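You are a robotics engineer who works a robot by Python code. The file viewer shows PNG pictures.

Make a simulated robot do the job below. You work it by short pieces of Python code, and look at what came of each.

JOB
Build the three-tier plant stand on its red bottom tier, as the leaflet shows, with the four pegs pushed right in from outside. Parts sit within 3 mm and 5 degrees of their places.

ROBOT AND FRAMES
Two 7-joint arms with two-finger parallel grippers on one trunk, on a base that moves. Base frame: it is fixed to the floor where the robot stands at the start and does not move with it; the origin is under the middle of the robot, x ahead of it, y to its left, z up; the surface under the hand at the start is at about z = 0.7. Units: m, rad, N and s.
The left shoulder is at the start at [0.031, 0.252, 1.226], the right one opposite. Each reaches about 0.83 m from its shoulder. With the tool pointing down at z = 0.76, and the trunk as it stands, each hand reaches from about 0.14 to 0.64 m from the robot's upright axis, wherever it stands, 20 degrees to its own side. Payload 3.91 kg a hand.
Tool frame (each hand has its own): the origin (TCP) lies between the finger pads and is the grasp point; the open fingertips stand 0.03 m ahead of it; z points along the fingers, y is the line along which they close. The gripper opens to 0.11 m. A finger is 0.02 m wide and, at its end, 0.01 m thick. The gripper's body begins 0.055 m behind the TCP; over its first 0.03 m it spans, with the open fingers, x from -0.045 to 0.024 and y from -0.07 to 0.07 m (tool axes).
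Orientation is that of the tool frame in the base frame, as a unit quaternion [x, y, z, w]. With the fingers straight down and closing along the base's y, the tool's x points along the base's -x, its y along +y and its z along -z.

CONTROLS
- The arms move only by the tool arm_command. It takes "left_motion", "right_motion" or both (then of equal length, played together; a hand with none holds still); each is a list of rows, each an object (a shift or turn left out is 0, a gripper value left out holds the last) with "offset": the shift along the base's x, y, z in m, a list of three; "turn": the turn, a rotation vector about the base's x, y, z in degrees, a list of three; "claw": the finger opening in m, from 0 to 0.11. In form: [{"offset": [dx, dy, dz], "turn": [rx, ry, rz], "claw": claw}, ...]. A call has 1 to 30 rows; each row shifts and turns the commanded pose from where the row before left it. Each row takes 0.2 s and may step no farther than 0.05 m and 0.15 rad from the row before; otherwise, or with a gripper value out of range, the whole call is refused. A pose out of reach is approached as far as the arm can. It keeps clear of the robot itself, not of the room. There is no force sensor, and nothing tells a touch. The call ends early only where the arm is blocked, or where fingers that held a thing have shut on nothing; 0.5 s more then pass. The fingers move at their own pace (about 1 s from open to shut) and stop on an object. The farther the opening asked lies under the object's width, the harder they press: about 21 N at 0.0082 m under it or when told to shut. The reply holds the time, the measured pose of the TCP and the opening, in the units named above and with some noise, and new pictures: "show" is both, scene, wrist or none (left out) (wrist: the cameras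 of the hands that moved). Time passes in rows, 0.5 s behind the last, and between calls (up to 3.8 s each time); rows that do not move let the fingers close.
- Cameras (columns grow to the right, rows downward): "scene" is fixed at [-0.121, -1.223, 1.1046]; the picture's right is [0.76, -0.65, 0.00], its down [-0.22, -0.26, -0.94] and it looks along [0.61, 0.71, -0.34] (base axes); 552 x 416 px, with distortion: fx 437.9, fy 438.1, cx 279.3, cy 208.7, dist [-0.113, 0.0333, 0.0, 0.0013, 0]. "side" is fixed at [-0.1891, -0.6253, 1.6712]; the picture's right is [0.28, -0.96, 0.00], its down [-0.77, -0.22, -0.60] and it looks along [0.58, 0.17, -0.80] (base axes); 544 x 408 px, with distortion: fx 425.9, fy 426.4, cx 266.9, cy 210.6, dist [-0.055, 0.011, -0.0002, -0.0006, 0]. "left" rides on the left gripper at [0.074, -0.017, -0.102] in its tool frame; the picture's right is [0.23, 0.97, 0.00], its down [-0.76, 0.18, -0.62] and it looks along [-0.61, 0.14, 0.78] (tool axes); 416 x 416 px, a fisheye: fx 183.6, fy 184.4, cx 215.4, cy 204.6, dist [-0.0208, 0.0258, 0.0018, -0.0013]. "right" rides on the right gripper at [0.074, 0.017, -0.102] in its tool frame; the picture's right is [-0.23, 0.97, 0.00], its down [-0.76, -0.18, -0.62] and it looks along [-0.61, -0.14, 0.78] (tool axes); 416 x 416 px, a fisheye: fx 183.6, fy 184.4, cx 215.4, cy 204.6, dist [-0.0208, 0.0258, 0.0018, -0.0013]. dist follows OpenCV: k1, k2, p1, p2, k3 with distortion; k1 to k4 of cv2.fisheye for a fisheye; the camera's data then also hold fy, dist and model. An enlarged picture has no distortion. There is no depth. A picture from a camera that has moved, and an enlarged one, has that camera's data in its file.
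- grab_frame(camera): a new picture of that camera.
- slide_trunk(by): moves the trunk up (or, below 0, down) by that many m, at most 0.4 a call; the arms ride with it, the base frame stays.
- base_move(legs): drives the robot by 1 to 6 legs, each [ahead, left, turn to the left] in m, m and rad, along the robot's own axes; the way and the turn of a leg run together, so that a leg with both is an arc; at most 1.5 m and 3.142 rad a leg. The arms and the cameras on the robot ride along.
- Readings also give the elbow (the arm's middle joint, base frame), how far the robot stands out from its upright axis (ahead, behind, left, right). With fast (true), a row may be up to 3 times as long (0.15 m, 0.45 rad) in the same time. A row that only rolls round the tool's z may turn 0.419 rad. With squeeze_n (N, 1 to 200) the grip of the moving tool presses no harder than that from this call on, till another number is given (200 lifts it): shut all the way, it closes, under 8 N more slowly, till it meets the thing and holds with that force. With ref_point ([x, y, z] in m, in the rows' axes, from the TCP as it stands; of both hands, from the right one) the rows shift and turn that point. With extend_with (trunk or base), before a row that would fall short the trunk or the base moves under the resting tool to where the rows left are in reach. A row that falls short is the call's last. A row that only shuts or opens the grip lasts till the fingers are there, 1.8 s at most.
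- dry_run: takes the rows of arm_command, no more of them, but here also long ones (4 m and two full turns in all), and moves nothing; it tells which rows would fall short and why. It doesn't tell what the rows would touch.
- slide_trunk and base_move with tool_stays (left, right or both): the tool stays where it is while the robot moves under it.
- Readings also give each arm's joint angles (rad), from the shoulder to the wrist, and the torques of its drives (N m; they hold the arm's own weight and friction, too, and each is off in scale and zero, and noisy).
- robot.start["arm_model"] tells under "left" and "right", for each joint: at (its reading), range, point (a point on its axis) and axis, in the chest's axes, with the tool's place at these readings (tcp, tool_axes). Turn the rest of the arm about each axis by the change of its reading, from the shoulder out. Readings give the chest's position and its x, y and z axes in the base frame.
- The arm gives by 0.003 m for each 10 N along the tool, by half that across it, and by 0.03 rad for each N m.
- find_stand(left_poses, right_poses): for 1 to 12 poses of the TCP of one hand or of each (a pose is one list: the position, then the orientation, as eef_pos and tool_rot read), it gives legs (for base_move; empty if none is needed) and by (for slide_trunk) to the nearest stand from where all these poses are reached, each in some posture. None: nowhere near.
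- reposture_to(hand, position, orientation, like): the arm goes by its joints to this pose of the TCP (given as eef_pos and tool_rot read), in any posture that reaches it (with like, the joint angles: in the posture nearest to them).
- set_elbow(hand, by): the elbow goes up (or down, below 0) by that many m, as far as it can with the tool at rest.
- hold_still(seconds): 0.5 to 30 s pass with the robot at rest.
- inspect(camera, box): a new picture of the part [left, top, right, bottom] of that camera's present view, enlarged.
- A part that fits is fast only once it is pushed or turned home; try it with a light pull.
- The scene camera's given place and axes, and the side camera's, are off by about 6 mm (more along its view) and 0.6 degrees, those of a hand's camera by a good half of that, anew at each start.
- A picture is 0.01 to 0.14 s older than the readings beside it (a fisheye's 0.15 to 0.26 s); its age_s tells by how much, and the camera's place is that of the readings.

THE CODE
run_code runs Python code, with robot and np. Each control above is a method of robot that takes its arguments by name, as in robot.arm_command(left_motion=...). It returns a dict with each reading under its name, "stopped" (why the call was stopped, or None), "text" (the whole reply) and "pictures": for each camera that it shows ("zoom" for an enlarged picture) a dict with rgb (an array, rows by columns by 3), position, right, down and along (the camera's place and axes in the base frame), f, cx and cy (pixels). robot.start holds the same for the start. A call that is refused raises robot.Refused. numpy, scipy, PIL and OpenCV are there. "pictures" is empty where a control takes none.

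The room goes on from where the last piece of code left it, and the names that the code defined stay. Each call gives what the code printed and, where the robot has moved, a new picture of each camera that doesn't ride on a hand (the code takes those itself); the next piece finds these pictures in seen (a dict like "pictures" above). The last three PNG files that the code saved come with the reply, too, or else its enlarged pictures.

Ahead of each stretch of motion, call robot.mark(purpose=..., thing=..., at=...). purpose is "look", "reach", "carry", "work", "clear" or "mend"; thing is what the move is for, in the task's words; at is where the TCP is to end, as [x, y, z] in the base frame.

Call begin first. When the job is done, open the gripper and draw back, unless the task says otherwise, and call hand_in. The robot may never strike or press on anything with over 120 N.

Request:
begin()

```text
The code runs in /workdir/runs/start0.
time_s: 0.0
left_eef_pos: [0.5528, 0.2289, 0.9782]
left_tool_rot: [0.0, 1.0, 0.001, 0.0]
left_finger_gap: 0.1101
left_joint angles: [1.197, 0.387, -0.627, 1.417, 0.805, -2.011, 0.557]
left_joint torques: [17.95, 1.09, 3.84, 3.39, -0.29, -0.12, 0.04]
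left_elbow: [0.298, 0.3619, 1.0579]
right_eef_pos: [0.3843, -0.5806, 0.9231]
right_tool_rot: [0.0, 1.0, 0.0, 0.0]
right_finger_gap: 0.1099
right_joint angles: [0.424, 1.281, -0.195, 1.573, 1.285, -1.539, 0.058]
right_joint torques: [10.0, 14.75, 7.27, 2.25, 0.02, -0.1, 0.17]
right_elbow: [0.0731, -0.5708, 1.13]
trunk travel left (down, up): [-0.479, 0.035]
robot x, y, heading: [0.0007, -0.0042, -0.005]
stands out: [0.605, 0.28, 0.44, 0.651]
chest position: [0.0125, 0.0007, 1.2302]
chest axes: [[0.9643, 0.0, -0.2648], [0.0, 1.0, 0.0], [0.2648, 0.0, 0.9643]]
at 0 s; pictures: scene, side
```

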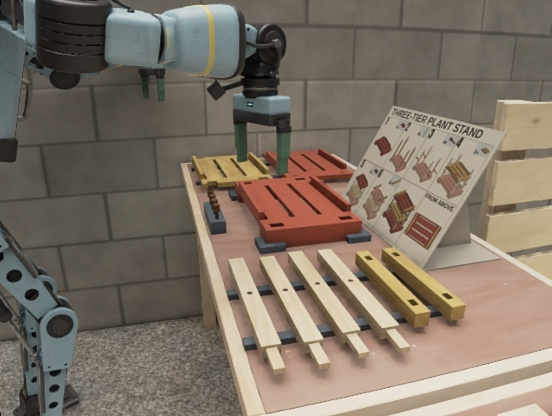

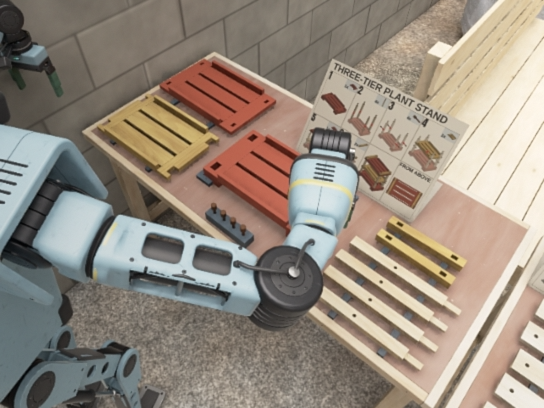

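```python
from PIL import Image
import cv2, json
def save(p,name,scale=1):
    im=Image.fromarray(p['rgb'] if isinstance(p,dict) else p)
    if scale!=1: im=im.resize((int(im.width*scale),int(im.height*scale)),Image.LANCZOS)
    im.save(name)
r=robot.inspect(camera='scene',box=[335,95,515,275])
print(r['text'])
p=r['pictures']['zoom']; print({k:(v if k!='rgb' else v.shape) for k,v in p.items()})
save(p,'a.png')
r=robot.inspect(camera='side',box=[300,55,475,230]);save(r['pictures']['zoom'],'b.png')
print(robot.start.keys()); print(robot.start['arm_model'])
print({k:(v if k!='rgb' else v.shape) for k,v in robot.start['pictures']['scene'].items()})
```

```text
2.24 times; it has an f, cx and cy of its own
{'position': array([-0.121 , -1.223 ,  1.1046]), 'right': array([ 0.7615, -0.6481,  0.    ]), 'down': array([-0.2231, -0.2621, -0.9389]), 'along': array([ 0.6085,  0.715 , -0.3442]), 'f': 979.4, 'cx': -60.0, 'cy': 263.9, 'age_s': 0.04, 'rgb': (417, 552, 3)}
dict_keys(['stopped', 'text', 'time_s', 'left_eef_pos', 'left_tool_rot', 'left_finger_gap', 'left_joint angles', 'left_joint torques', 'left_elbow', 'right_eef_pos', 'right_tool_rot', 'right_finger_gap', 'right_joint angles', 'right_joint torques', 'right_elbow', 'trunk travel left (down, up)', 'robot x, y, heading', 'stands out', 'chest position', 'chest axes', 'pictures', 'arm_model'])
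{'left': {'at': [1.19695, 0.38799, -0.6271, 1.41651, 0.80512, -2.0101, 0.55693], 'range': [[-1.15192, 2.96706], [-0.40143, 2.56563], [-2.56563, 2.56563], [0.03491, 2.51327], [-2.86234, 2.86234], [-2.00713, 2.00713], [-3.00197, 3.00197]], 'point': [[0.02, 0.182, 0.0], [0.02, 0.252, 0.0], [0.106, 0.2898, -0.0338], [0.3218, 0.3616, -0.0923], [0.4069, 0.3283, -0.0452], [0.5383, 0.2284, 0.0828], [0.5528, 0.2284, 0.0297]], 'axis': [[0.0, -1.0, 0.0], [0.3652, 0.0, 0.9309], [-0.8617, -0.3784, 0.3381], [0.0709, -0.7496, -0.6581], [-0.6289, 0.4785, -0.6128], [-0.5089, -0.8492, -0.1408], [-0.2645, -0.0014, 0.9644]], 'slides': [False, False, False, False, False, False, False], 'tcp': [0.5885, 0.2286, -0.1004], 'tool_axes': [[-0.9644, -0.0006, -0.2645], [-0.0009, 1.0, 0.0012], [0.2645, 0.0014, -0.9644]]}, 'right': {'at': [0.42394, 1.28072, -0.1953, 1.57202, 1.28404, -1.5399, 0.05672], 'range': [[-1.15192, 2.96706], [-0.40143, 2.56563], [-2.56563, 2.56563], [0.03491, 2.51327], [-2.86234, 2.86234], [-2.00713, 2.00713], [-3.00197, 3.00197]], 'point': [[0.02, -0.182, 0.0], [0.02, -0.252, 0.0], [0.0317, -0.3477, -0.026], [0.0883, -0.5692, -0.0797], [0.1872, -0.5924, -0.0645], [0.39, -0.5805, -0.0155], [0.4045, -0.5806, -0.0686]], 'axis': [[0.0, -1.0, 0.0], [-0.9115, 0.0, -0.4114], [0.1176, -0.9582, -0.2607], [-0.2098, -0.2805, 0.9366], [0.9705, 0.0567, 0.2344], [0.0547, -0.9984, 0.0152], [0.2647, -0.0001, -0.9643]], 'slides': [False, False, False, False, False, False, False], 'tcp': [0.4403, -0.5806, -0.1987], 'tool_axes': [[-0.9643, 0.0, -0.2647], [0.0, 1.0, -0.0001], [0.2647, -0.0001, -0.9643]]}}
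{'position': array([-0.121 , -1.223 ,  1.1046]), 'right': array([ 0.7615, -0.6481,  0.    ]), 'down': array([-0.2231, -0.2621, -0.9389]), 'along': array([ 0.6085,  0.715 , -0.3442]), 'f': 437.9, 'cx': 279.3, 'cy': 208.7, 'fy': 438.1, 'dist': array([-0.113 ,  0.0333,  0.    ,  0.0013,  0.    ]), 'model': 'radial', 'age_s': 0.04, 'rgb': (416, 552, 3)}
at 0 s; pictures: a.png, b.png
```

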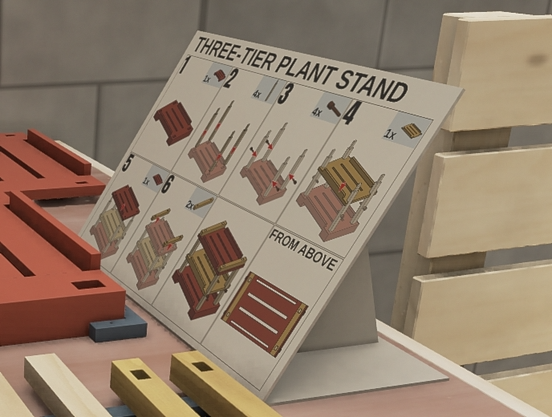

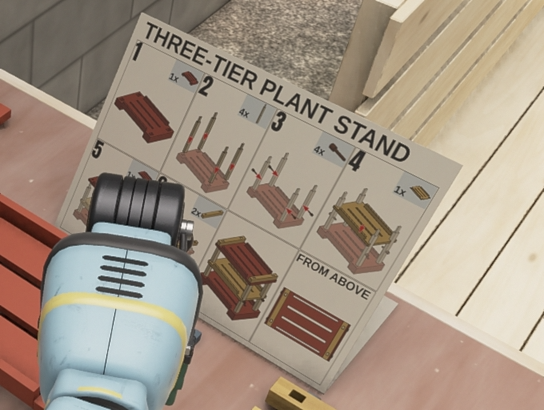

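```python
def zoom(cam,box):
    return robot.inspect(camera=cam,box=list(map(float,box)))['pictures']['zoom']
def mont(ps,name,ncol=2,scale=1):
    ims=[p['rgb'] if isinstance(p,dict) else p for p in ps]
    h=max(i.shape[0] for i in ims); w=max(i.shape[1] for i in ims)
    nr=(len(ims)+ncol-1)//ncol
    M=np.zeros((nr*h,ncol*w,3),np.uint8)
    for k,i in enumerate(ims):
        M[(k//ncol)*h:(k//ncol)*h+i.shape[0],(k%ncol)*w:(k%ncol)*w+i.shape[1]]=i
    save(M,name,scale)
mont([zoom('side',b) for b in ([315,70,365,120],[345,85,395,145],[372,95,422,160],[405,110,460,175])],'a.png',scale=1.4)
mont([zoom('side',b) for b in ([350,145,400,200],[385,165,435,215])]+[zoom('scene',b) for b in ([340,155,380,215],[358,165,402,225])],'b.png',scale=1.4)
mont([zoom('scene',b) for b in ([385,115,430,180],[405,120,455,190],[430,128,490,205],[378,180,425,240])],'c.png',scale=1.4)
```

```text
at 0 s; pictures: a.png, b.png, c.png
```

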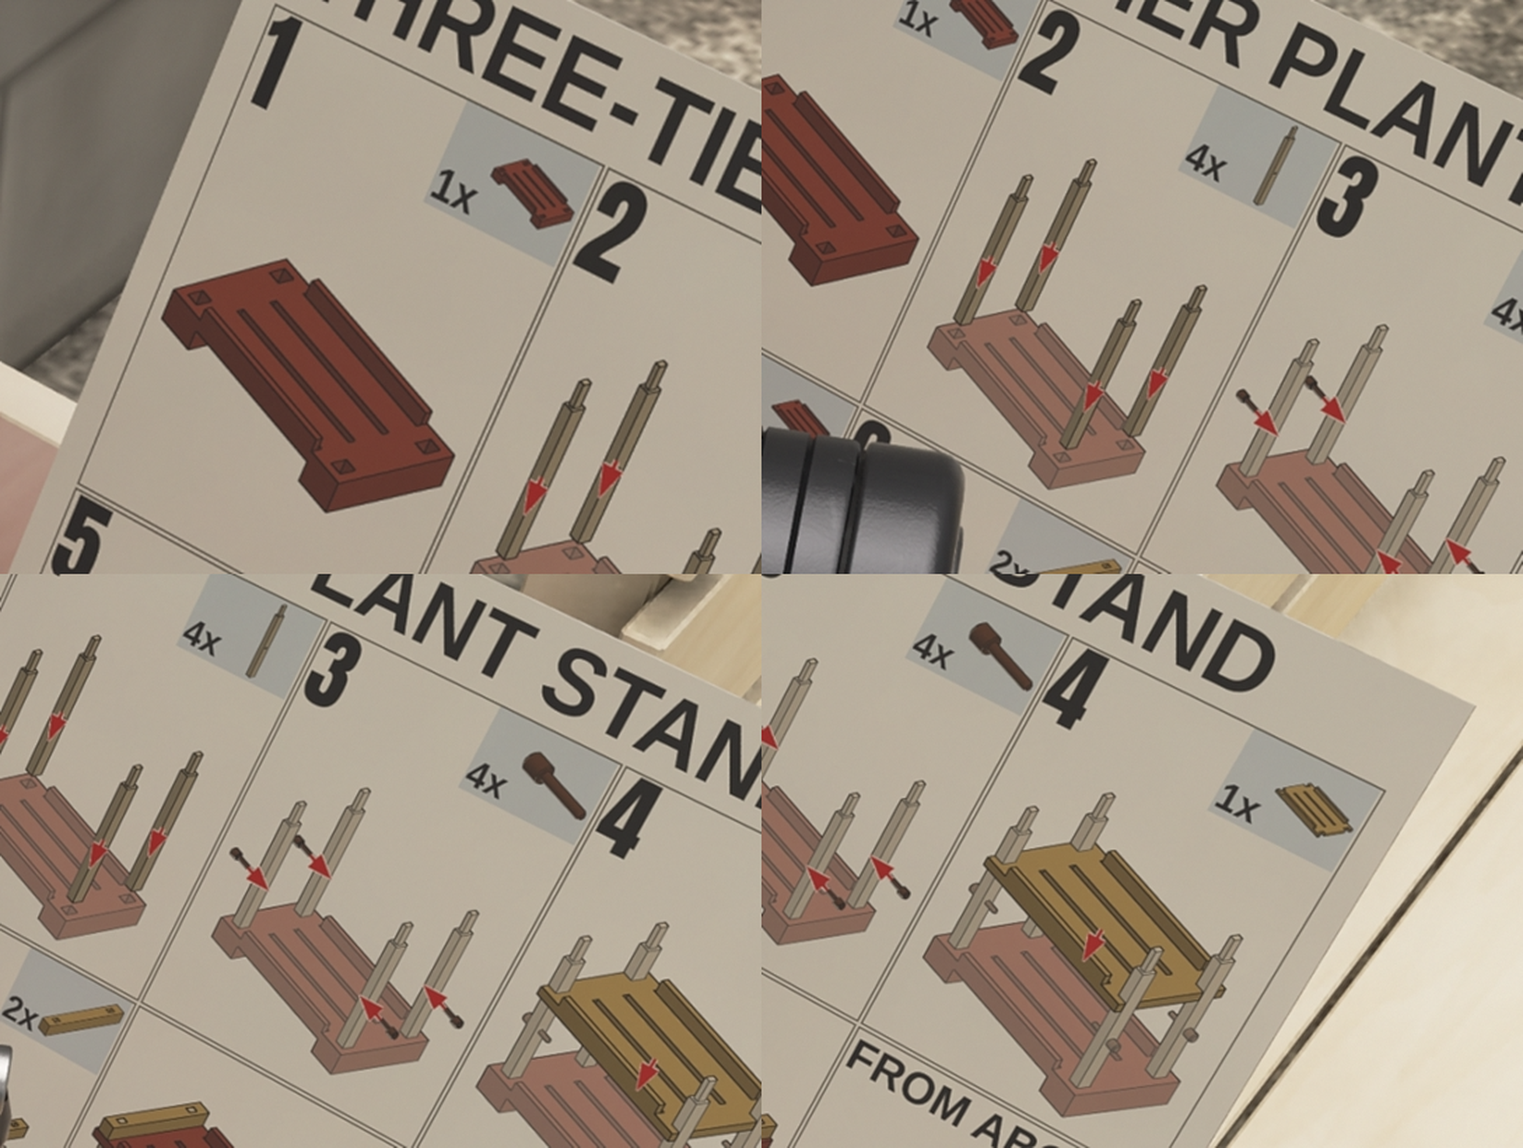

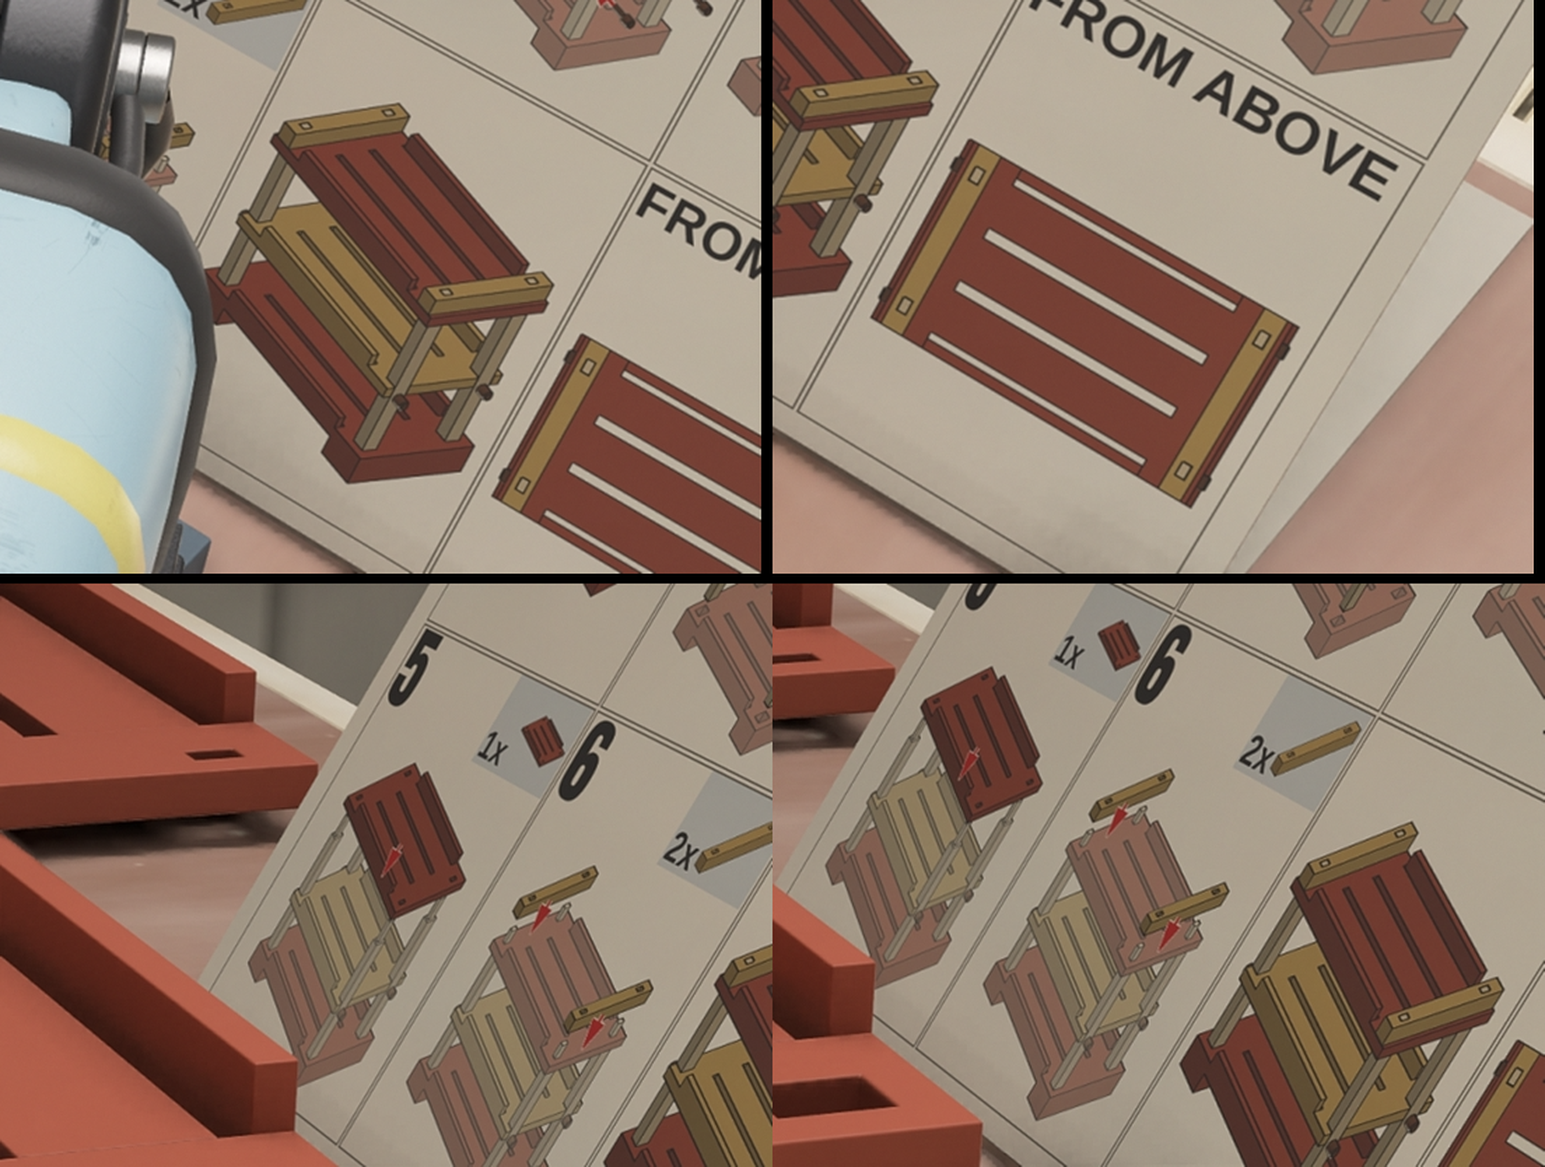

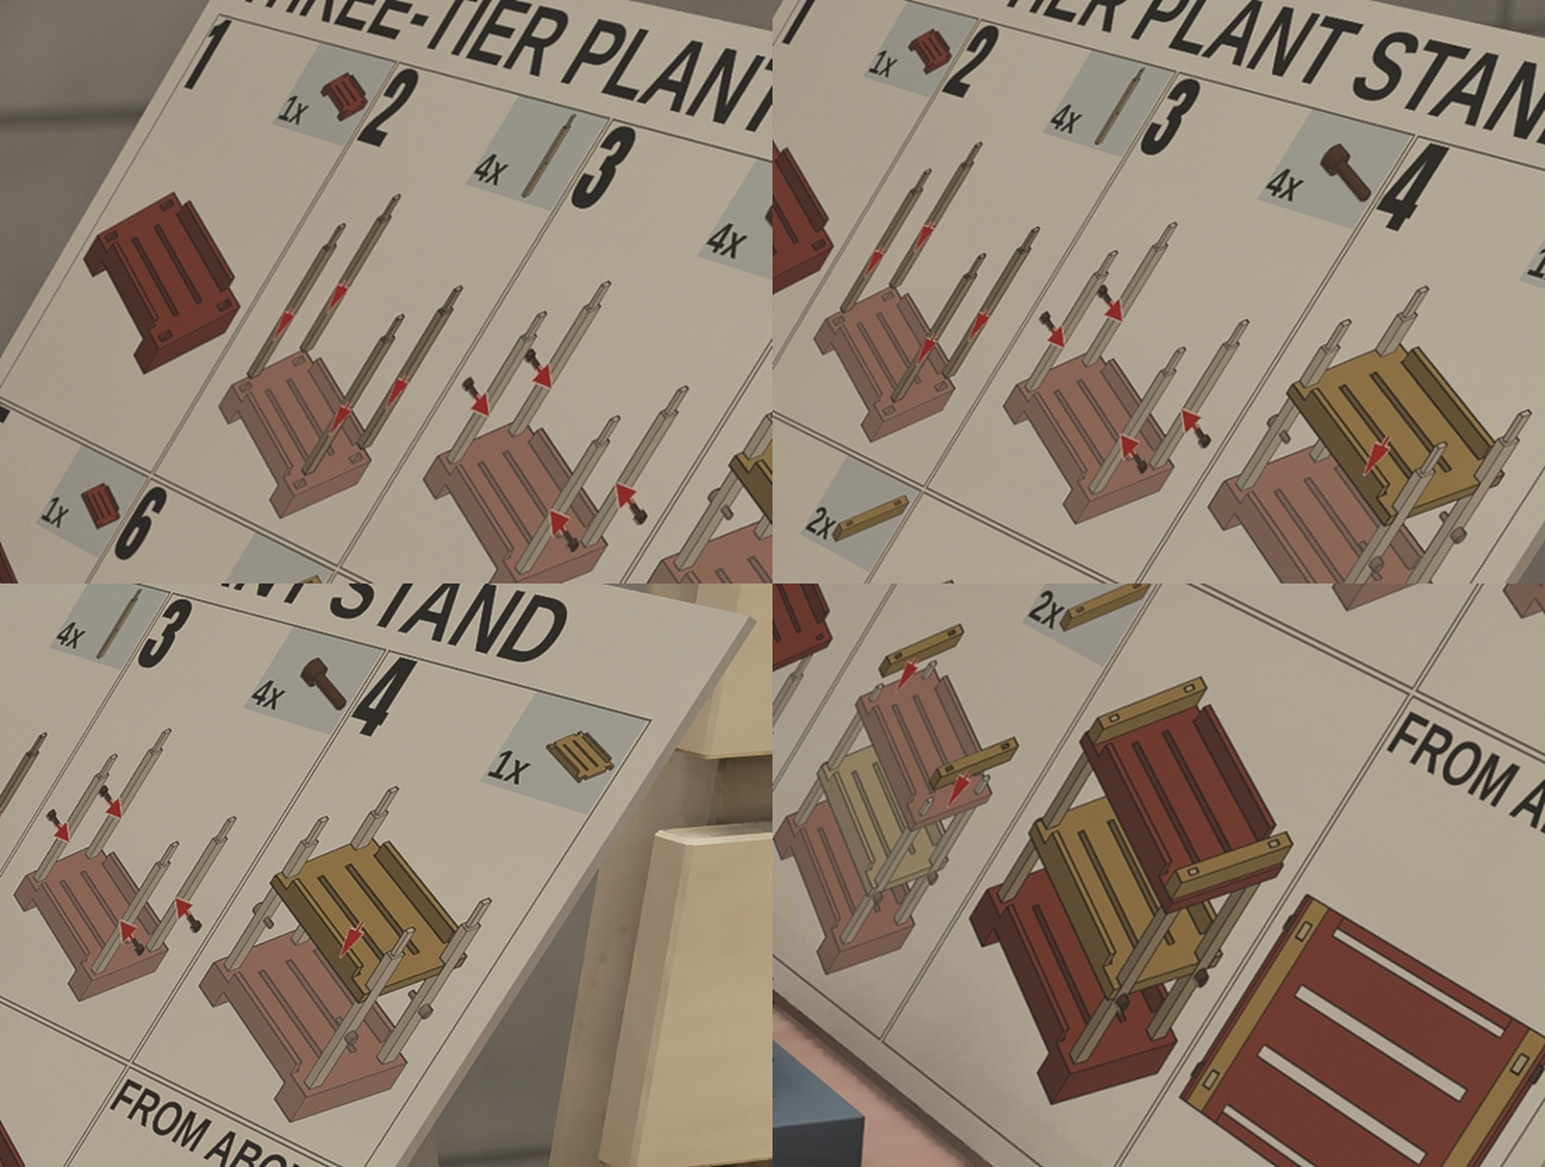

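```python
mont([zoom('scene',b) for b in ([185,140,365,260],[220,235,470,385],[190,175,250,240],[225,170,375,260])],'a.png',scale=1.4)
mont([zoom('side',b) for b in ([85,45,285,185],[190,120,320,255],[315,210,475,380],[195,195,265,255])],'b.png',scale=1.4)
L=robot.grab_frame(camera='left')['pictures']['left']; R=robot.grab_frame(camera='right')['pictures']['right']
mont([L,R],'c.png',scale=1.8)
print({k:(v if k!='rgb' else v.shape) for k,v in L.items()})
```

```text
{'position': array([0.4796, 0.2118, 1.0798]), 'right': array([-0.2278,  0.9737,  0.0031]), 'down': array([0.7616, 0.1762, 0.6237]), 'along': array([ 0.6068,  0.1444, -0.7816]), 'f': 183.6, 'cx': 215.4, 'cy': 204.6, 'fy': 184.4, 'dist': array([-0.0208,  0.0258,  0.0018, -0.0013]), 'model': 'fisheye', 'age_s': 0.235, 'rgb': (416, 416, 3)}
at 0 s; pictures: a.png, b.png, c.png
```

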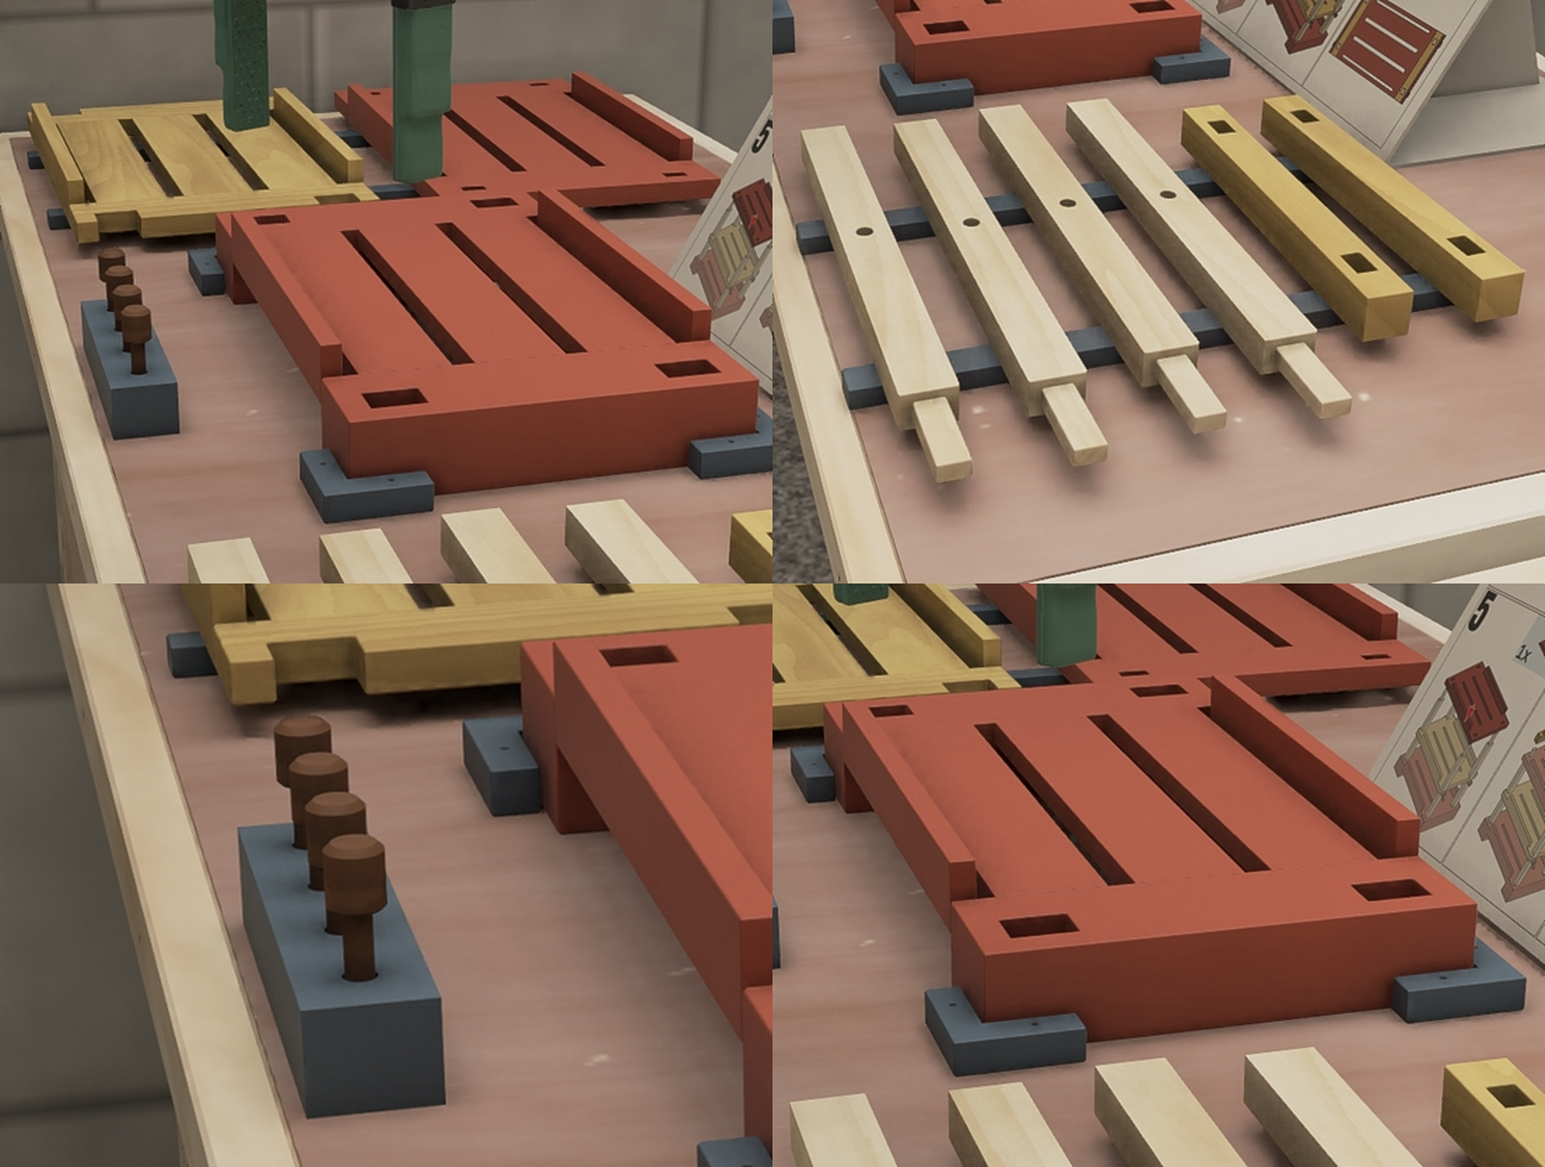

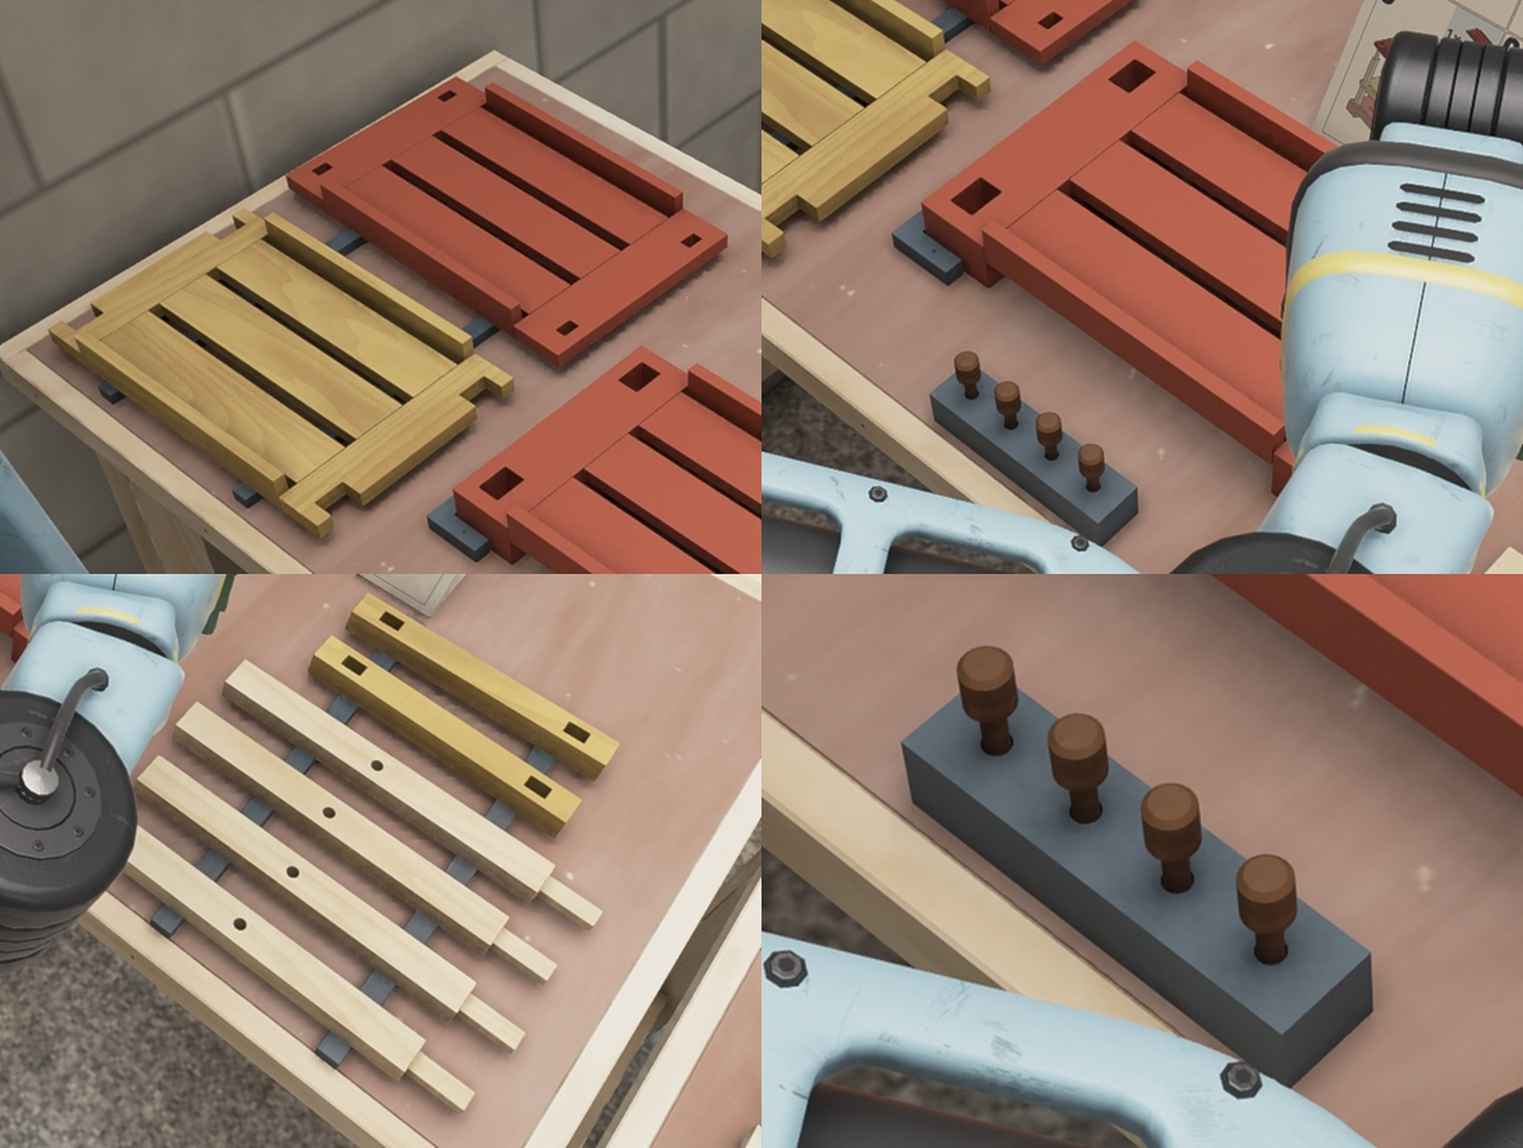

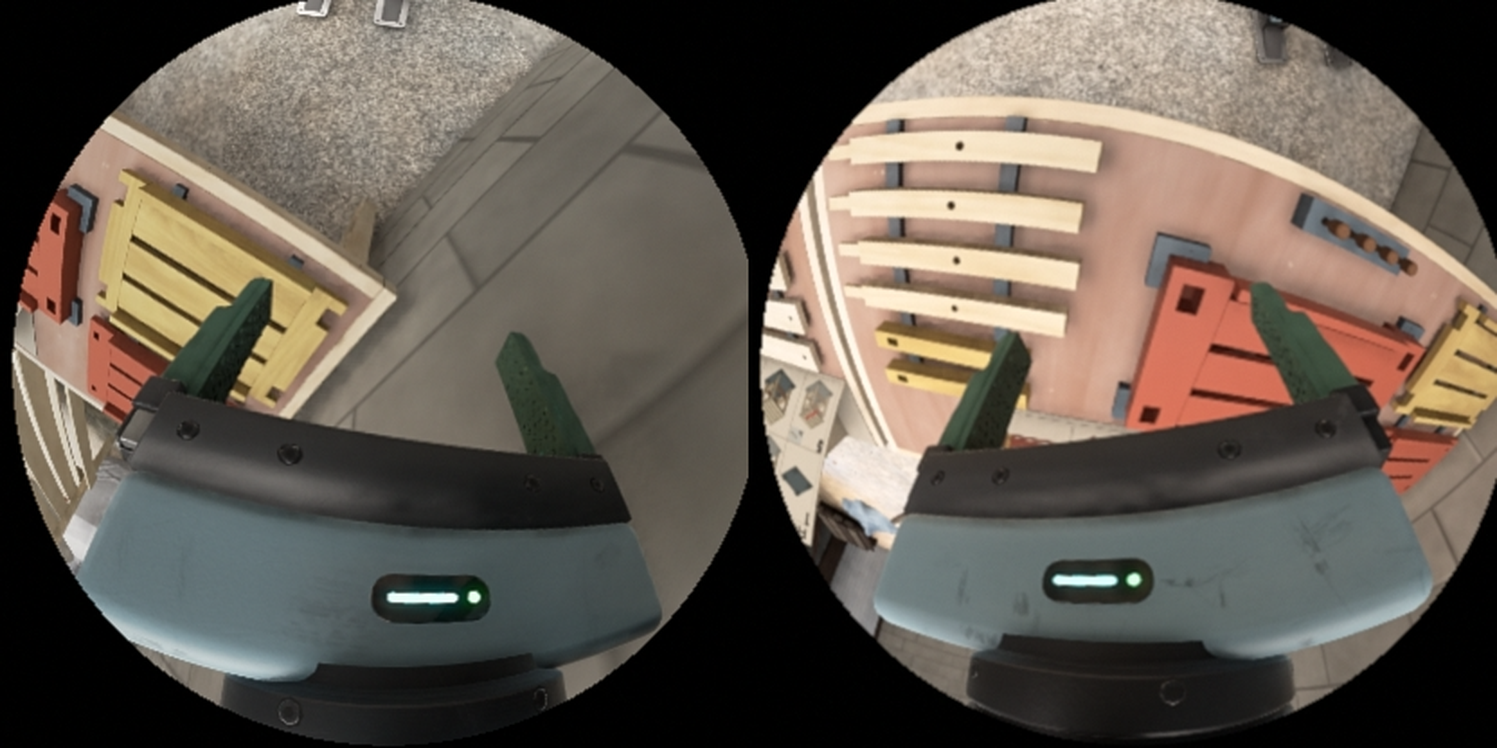

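```python
from scipy.spatial.transform import Rotation as Ro
from scipy.optimize import least_squares
np.set_printoptions(precision=4,suppress=True,linewidth=160)
def camR(p): 
    M=np.array([p['right'],p['down'],p['along']]).T
    u,s,v=np.linalg.svd(M); return u@v
def Kof(p): return np.array([[p['f'],0,p['cx']],[0,p.get('fy',p['f']),p['cy']],[0,0,1.]])
def norm_xy(p,uv):
    uv=np.array(uv,float).reshape(-1,1,2); K=Kof(p)
    if p.get('model')=='fisheye': return cv2.fisheye.undistortPoints(uv,K,np.array(p['dist'],float)).reshape(-1,2)
    if 'dist' in p and p['dist'] is not None: return cv2.undistortPoints(uv,K,np.array(p['dist'],float)).reshape(-1,2)
    return (uv.reshape(-1,2)-[p['cx'],p['cy']])/[K[0,0],K[1,1]]
def ray(p,uv):
    n=norm_xy(p,uv)[0]; d=camR(p)@np.array([n[0],n[1],1.]); return np.array(p['position'],float),d/np.linalg.norm(d)
def onz(p,uv,z):
    o,d=ray(p,uv); return o+d*(z-o[2])/d[2]
def proj(p,X):
    X=np.array(X,float).reshape(-1,3); c=(X-p['position'])@camR(p); K=Kof(p)
    if p.get('model')=='fisheye':
        r=np.hypot(c[:,0],c[:,1]); th=np.arctan2(r,c[:,2]); k=p['dist']
        td=th*(1+k[0]*th**2+k[1]*th**4+k[2]*th**6+k[3]*th**8); n=c[:,:2]*(td/np.maximum(r,1e-12))[:,None]
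        return n*[K[0,0],K[1,1]]+[K[0,2],K[1,2]]
    if p.get('dist') is not None: return cv2.projectPoints(c,np.zeros(3),np.zeros(3),K,np.array(p['dist'],float))[0].reshape(-1,2)
    return c[:,:2]/c[:,2:]*[K[0,0],K[1,1]]+[K[0,2],K[1,2]]
def tri(*obs):
    A=np.zeros((3,3));b=np.zeros(3);rs=[ray(p,uv) for p,uv in obs]
    for o,d in rs:
        M=np.eye(3)-np.outer(d,d);A+=M;b+=M@o
    X=np.linalg.solve(A,b)
    return X,[round(float(np.linalg.norm(np.cross(X-o,d)))*1000,1) for o,d in rs]
sc=[zoom('scene',b) for b in ([185,140,365,260],[220,235,470,385],[190,175,250,240],[225,170,375,260])]
sd=[zoom('side',b) for b in ([85,45,285,185],[190,120,320,255],[315,210,475,380],[195,195,265,255])]
def m(ps,x,y,s=1.4):
    h,w=ps[0]['rgb'].shape[:2]; x/=s;y/=s;k=int(x//w)+2*int(y//h); return ps[k],(x%w,y%h)
for n,a,b in [('hole1',(864,231),(239,924)),('hole2',(971,222),(292,871)),('hole3',(1068,202),(329,812)),('hole4',(1168,194),(377,765)),
 ('peg4',(353,846),(1266,874)),('peg1',(302,724),(985,665)),('sockNL',(892,710),(976,195)),('sockFL',(1159,691),(1132,76)),('rail1a',(1221,127),(354,664)),('rail1b',(1359,262),(538,787)),('rail2a',(1304,116),(392,620)),('rail2b',(1467,245),(577,732)),
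 ('top nr',(473,188),(567,328)),('top fr',(675,174),(690,241)),('top fl',(541,85),(446,95))]:
    print(n,*tri(m(sc,*a),m(sd,*b)))
for n,a in [('sockNR',(1039,925)),('sockFR',(1390,889))]: print(n,onz(*m(sc,*a),0.745))
S0=robot.start['pictures']
for uv in [(82,133),(214,52),(533,228),(430,403)]: print(onz(S0['side'],uv,0.7))
print(onz(L,(220,163),0.7),onz(L,(62,65),.7))
z=zoom('right',[200,120,290,200]);print({k:(v if k!='rgb' else v.shape) for k,v in z.items()});save(z,'a.png')
```

```text
hole1 [ 0.2522 -0.7108  0.7259] [2.4, 2.4]
hole2 [ 0.3036 -0.7415  0.7256] [2.1, 2.1]
hole3 [ 0.3592 -0.7617  0.7261] [1.6, 1.6]
hole4 [ 0.4101 -0.7924  0.7256] [1.2, 1.2]
peg4 [ 0.3973 -0.3903  0.7627] [4.3, 4.3]
peg1 [ 0.4432 -0.2922  0.763 ] [4.6, 4.6]
sockNL [ 0.5999 -0.24    0.7405] [2.7, 2.7]
sockFL [ 0.7423 -0.3095  0.741 ] [4.0, 4.0]
rail1a [ 0.4935 -0.7643  0.7315] [1.7, 1.7]
rail1b [ 0.4223 -0.9103  0.731 ] [0.0, 0.0]
rail2a [ 0.5455 -0.7895  0.7319] [1.3, 1.3]
rail2b [ 0.4803 -0.938   0.7308] [0.4, 0.4]
top nr [ 0.8005 -0.2248  0.7232] [4.6, 4.6]
top fr [ 0.9463 -0.2954  0.7222] [3.4, 3.4]
top fl [1.0973 0.0049 0.7201] [5.6, 5.6]
sockNR [ 0.4452 -0.5492  0.745 ]
sockFR [ 0.5901 -0.6174  0.745 ]
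[0.6563 0.261  0.7   ]
[ 1.2204 -0.0015  0.7   ]
[ 0.6619 -1.1649  0.7   ]
[ 0.1111 -0.9063  0.7   ]
[0.6545 0.2647 0.7   ] [ 0.4595 -0.1497  0.7   ]
{'position': array([ 0.3109, -0.5633,  1.0239]), 'right': array([0.2271, 0.9739, 0.0003]), 'down': array([ 0.762 , -0.1779,  0.6226]), 'along': array([ 0.6064, -0.1413, -0.7825]), 'f': 743.4, 'cx': 67.6, 'cy': 413.8, 'age_s': 0.196, 'rgb': (416, 416, 3)}
at 0 s; pictures: a.png
```

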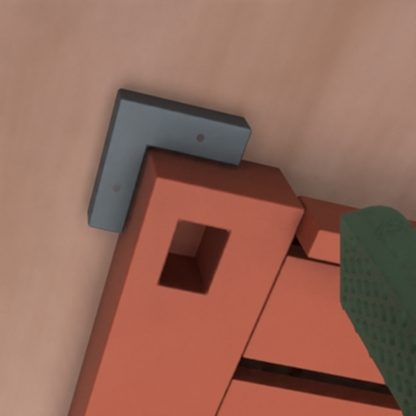

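```python
import time, os
print(os.cpu_count())
t=time.time()
zs=[zoom('side',b) for b in ([200,125,290,193],[210,135,300,203],[100,100,190,168])]
print(time.time()-t)
for z in zs: print(z['f'],z['cx'],z['cy'],z['rgb'].shape,z['position'],z['right'])
for i in range(4):
    r=robot.inspect(camera='right',box=[200,120,290,200]); z=r['pictures']['zoom']; print(z['position'],z['right'],z['along'], list(r.keys()))
r=robot.grab_frame(camera='right'); print(r['text'],r.keys())
mont([zoom('scene',[215,85,310,180]),zoom('scene',[0,150,200,416]),zoom('side',[0,230,240,408]),zoom('side',[0,20,90,110])],'a.png',scale=1.4)
mont([zoom('right',[95,175,175,255]),zoom('right',[255,145,345,235]),zoom('left',[85,145,165,225]),zoom('left',[260,175,340,255])],'b.png',scale=1.4)
for uv in [(310,25),(262,75),(215,125)]: 
    X=onz(L,uv,0);print(X, X[0]*.906-X[1]*.423, X[0]*.423+X[1]*.906)
```

```text
2
1.0451419353485107
2560.5 404.1 515.3 (410, 544, 3) [-0.1891 -0.6253  1.6712] [ 0.2751 -0.9614  0.    ]
2560.5 343.5 455.0 (410, 544, 3) [-0.1891 -0.6253  1.6712] [ 0.2751 -0.9614  0.    ]
2525.8 1000.8 662.2 (410, 544, 3) [-0.1891 -0.6253  1.6712] [ 0.2751 -0.9614  0.    ]
[ 0.3109 -0.5633  1.0239] [0.2271 0.9739 0.0003] [ 0.6064 -0.1413 -0.7825] ['stopped', 'text', '4.05 times; it has an f, cx and cy of its own', 'pictures']
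[ 0.3109 -0.5633  1.0239] [0.2271 0.9739 0.0003] [ 0.6064 -0.1413 -0.7825] ['stopped', 'text', '4.05 times; it has an f, cx and cy of its own', 'pictures']
[ 0.3109 -0.5633  1.0239] [0.2271 0.9739 0.0003] [ 0.6064 -0.1413 -0.7825] ['stopped', 'text', '4.05 times; it has an f, cx and cy of its own', 'pictures']
[ 0.3109 -0.5633  1.0239] [0.2271 0.9739 0.0003] [ 0.6064 -0.1413 -0.7825] ['stopped', 'text', '4.05 times; it has an f, cx and cy of its own', 'pictures']
taken dict_keys(['stopped', 'text', 'taken', 'pictures'])
[-0.0409  0.6343  0.    ] -0.30537197696305707 0.5573467002285779
[0.372  0.4544 0.    ] 0.14483836075274942 0.5690164815030928
[0.7373 0.2731 0.    ] 0.5524493469557712 0.5592662066877688
at 0 s; pictures: a.png, b.png
```

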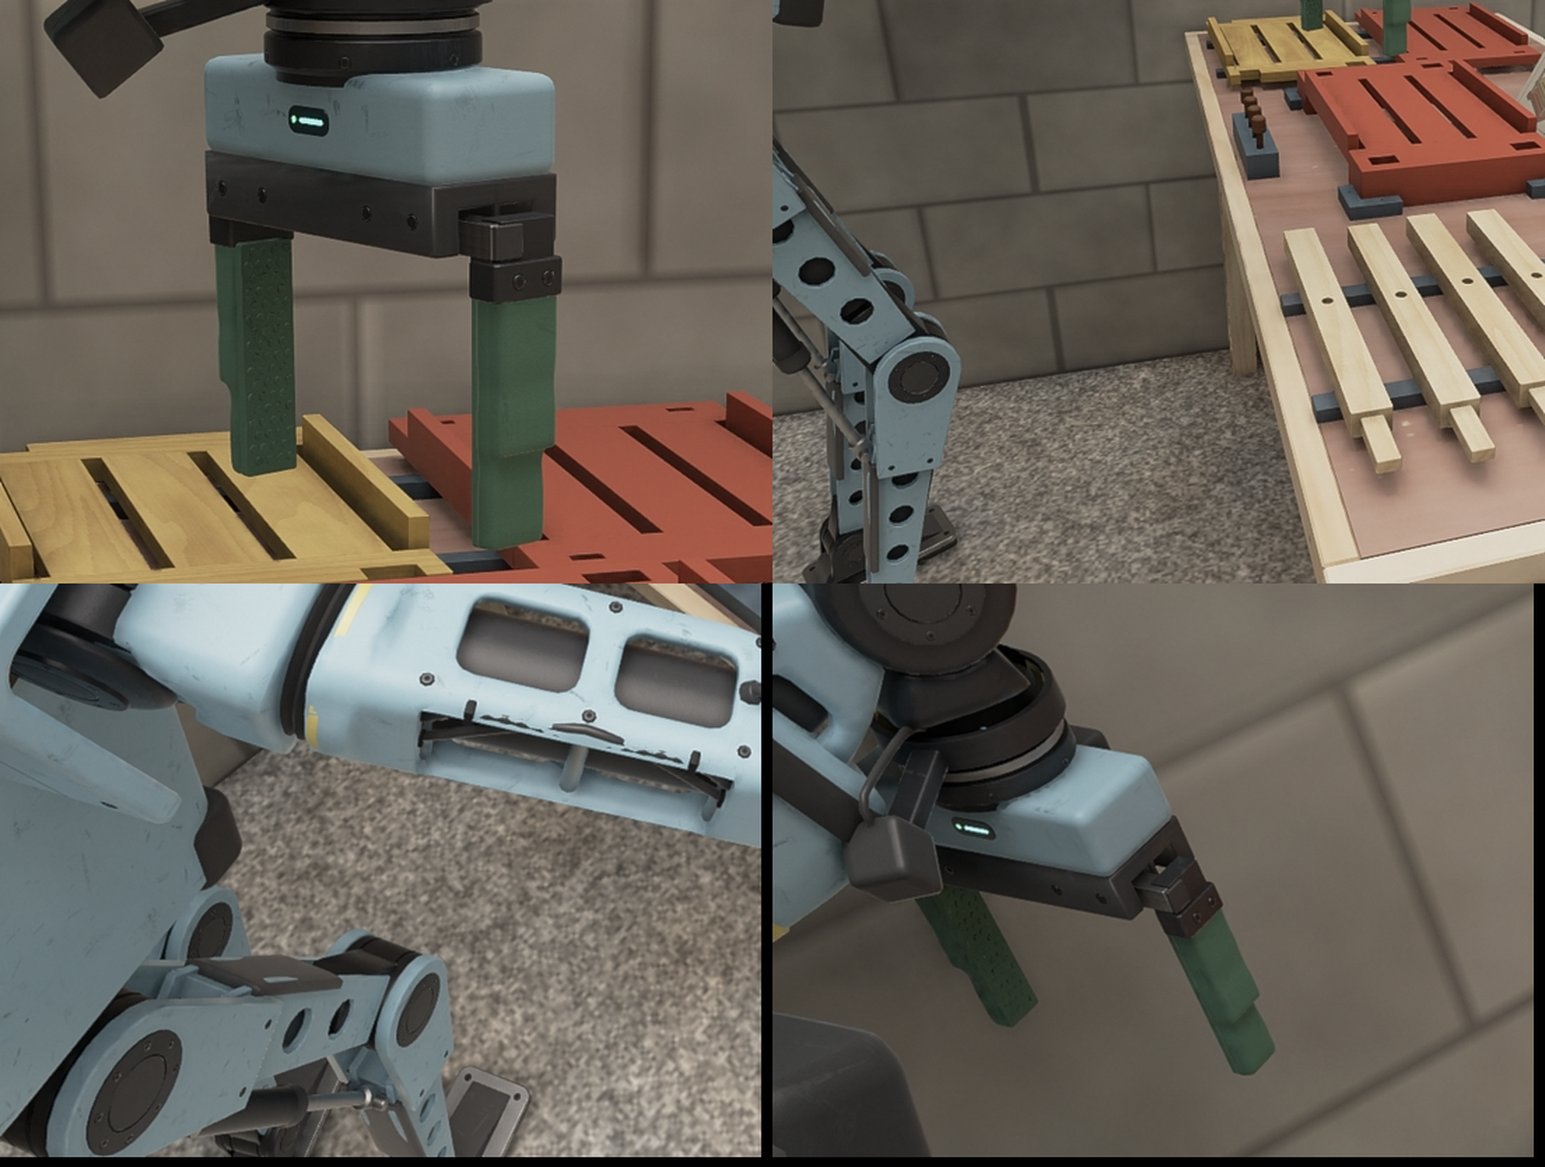

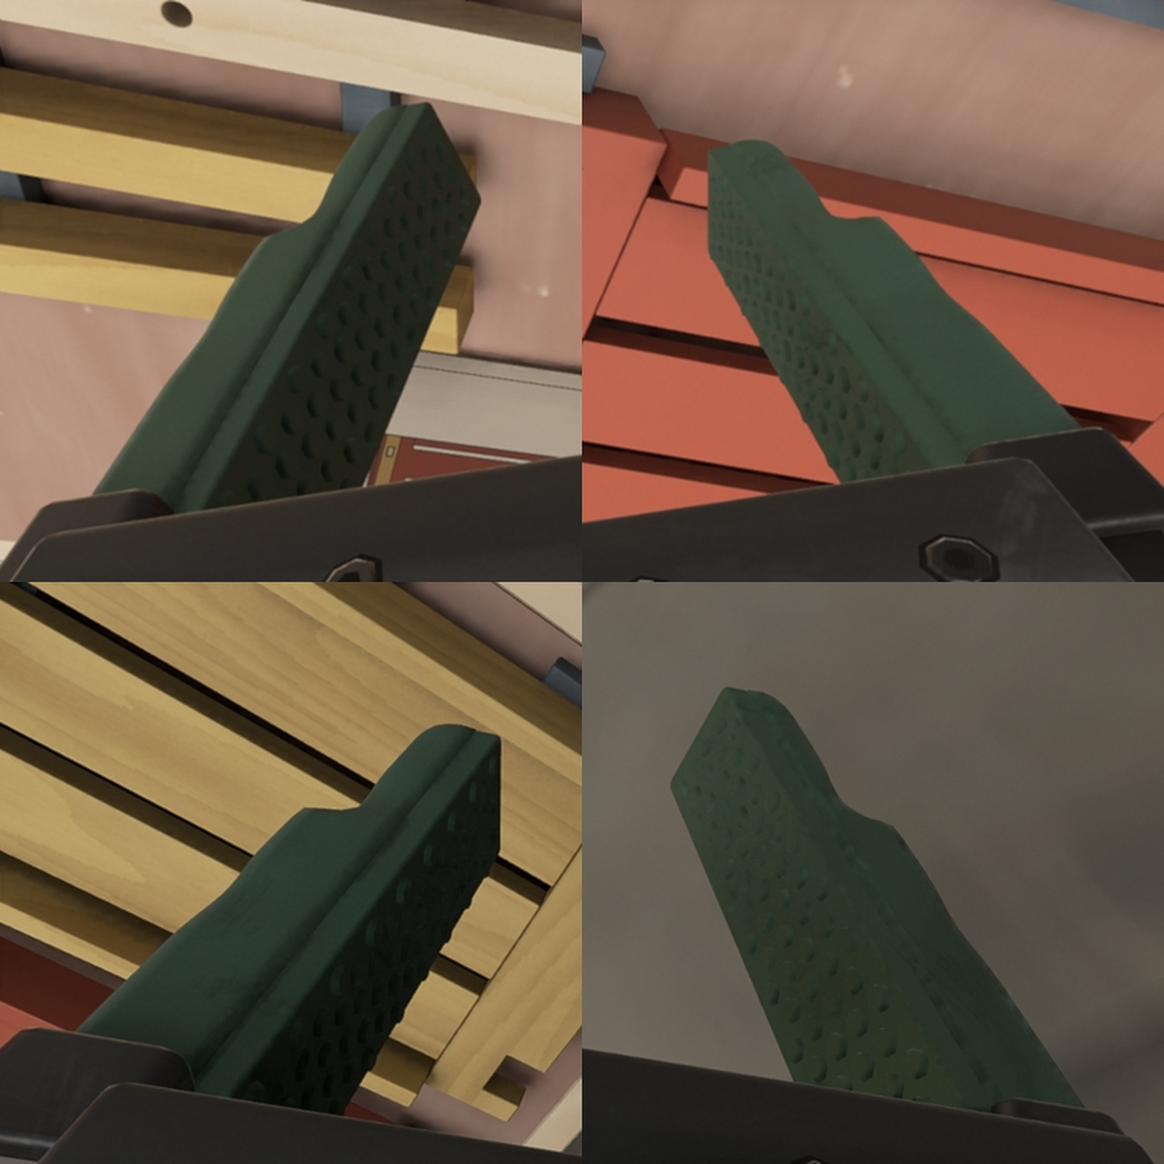

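```python
SZ={'scene':(552,416),'side':(544,408),'left':(416,416),'right':(416,416)}
ST=dict(robot.start)
def stitch(cam,box,tile=None,f=None,ov=8):
    W,H=SZ[cam]
    if tile is None: tile=(110,83) if cam in('scene','side') else (80,80)
    l,t,r,b=box
    nx=max(1,int(np.ceil((r-l-ov)/(tile[0]-ov)))); ny=max(1,int(np.ceil((b-t-ov)/(tile[1]-ov))))
    xs=np.linspace(l,r-tile[0],nx) if nx>1 else [(l+r-tile[0])/2]; ys=np.linspace(t,b-tile[1],ny) if ny>1 else [(t+b-tile[1])/2]
    zs=[]
    for y in ys:
        for x in xs:
            x=min(max(x,0),W-tile[0]); y=min(max(y,0),H-tile[1])
            try: zs.append(zoom(cam,[round(x),round(y),round(x)+tile[0],round(y)+tile[1]]))
            except robot.Refused as e: print('ref',e)
    if f is None: f=max(z['f'] for z in zs)
    ex=np.array([[(-z['cx'])/z['f'],(-z['cy'])/z['f'],(z['rgb'].shape[1]-1-z['cx'])/z['f'],(z['rgb'].shape[0]-1-z['cy'])/z['f']] for z in zs])
    x0,y0=ex[:,:2].min(0); x1,y1=ex[:,2:].max(0)
    w=int((x1-x0)*f)+1;h=int((y1-y0)*f)+1; cx=-x0*f; cy=-y0*f
    acc=np.zeros((h,w,3),np.float32); ws=np.zeros((h,w),np.float32)
    for z in zs:
        s=f/z['f']; A=np.array([[s,0,cx-s*z['cx']],[0,s,cy-s*z['cy']]]); hh,ww=z['rgb'].shape[:2]
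        wt=np.outer(np.minimum(np.arange(hh),np.arange(hh)[::-1]),np.minimum(np.arange(ww),np.arange(ww)[::-1])).astype(np.float32)**2
        wt=cv2.warpAffine(wt,A,(w,h),flags=cv2.INTER_NEAREST)
        acc+=cv2.warpAffine(z['rgb'].astype(np.float32),A,(w,h),flags=cv2.INTER_CUBIC,borderMode=cv2.BORDER_REPLICATE)*wt[...,None]; ws+=wt
    im=np.clip(acc/np.maximum(ws,1e-6)[...,None],0,255).astype(np.uint8)
    z=zs[0]
    return dict(rgb=im,valid=ws>0,f=f,cx=cx,cy=cy,position=z['position'],right=z['right'],down=z['down'],along=z['along'],cam=cam,st={k:v for k,v in ST.items() if k!='pictures'})
t=time.time()
V={}
V['sc0']=stitch('scene',[175,90,480,390])
V['sd0']=stitch('side',[80,48,475,385])
V['r0']=stitch('right',[50,55,365,245],f=700)
V['l0']=stitch('left',[50,85,225,235],f=700)
print(time.time()-t,[v['rgb'].shape for v in V.values()])
save(V['sd0'],'a.png',0.8);save(V['r0'],'b.png',0.7);save(V['l0'],'c.png',0.8)
```

```text
27.640164613723755 [(1553, 1584, 3), (1695, 1990, 3), (1778, 3000, 3), (1080, 1166, 3)]
at 0 s; pictures: a.png, c.png
```

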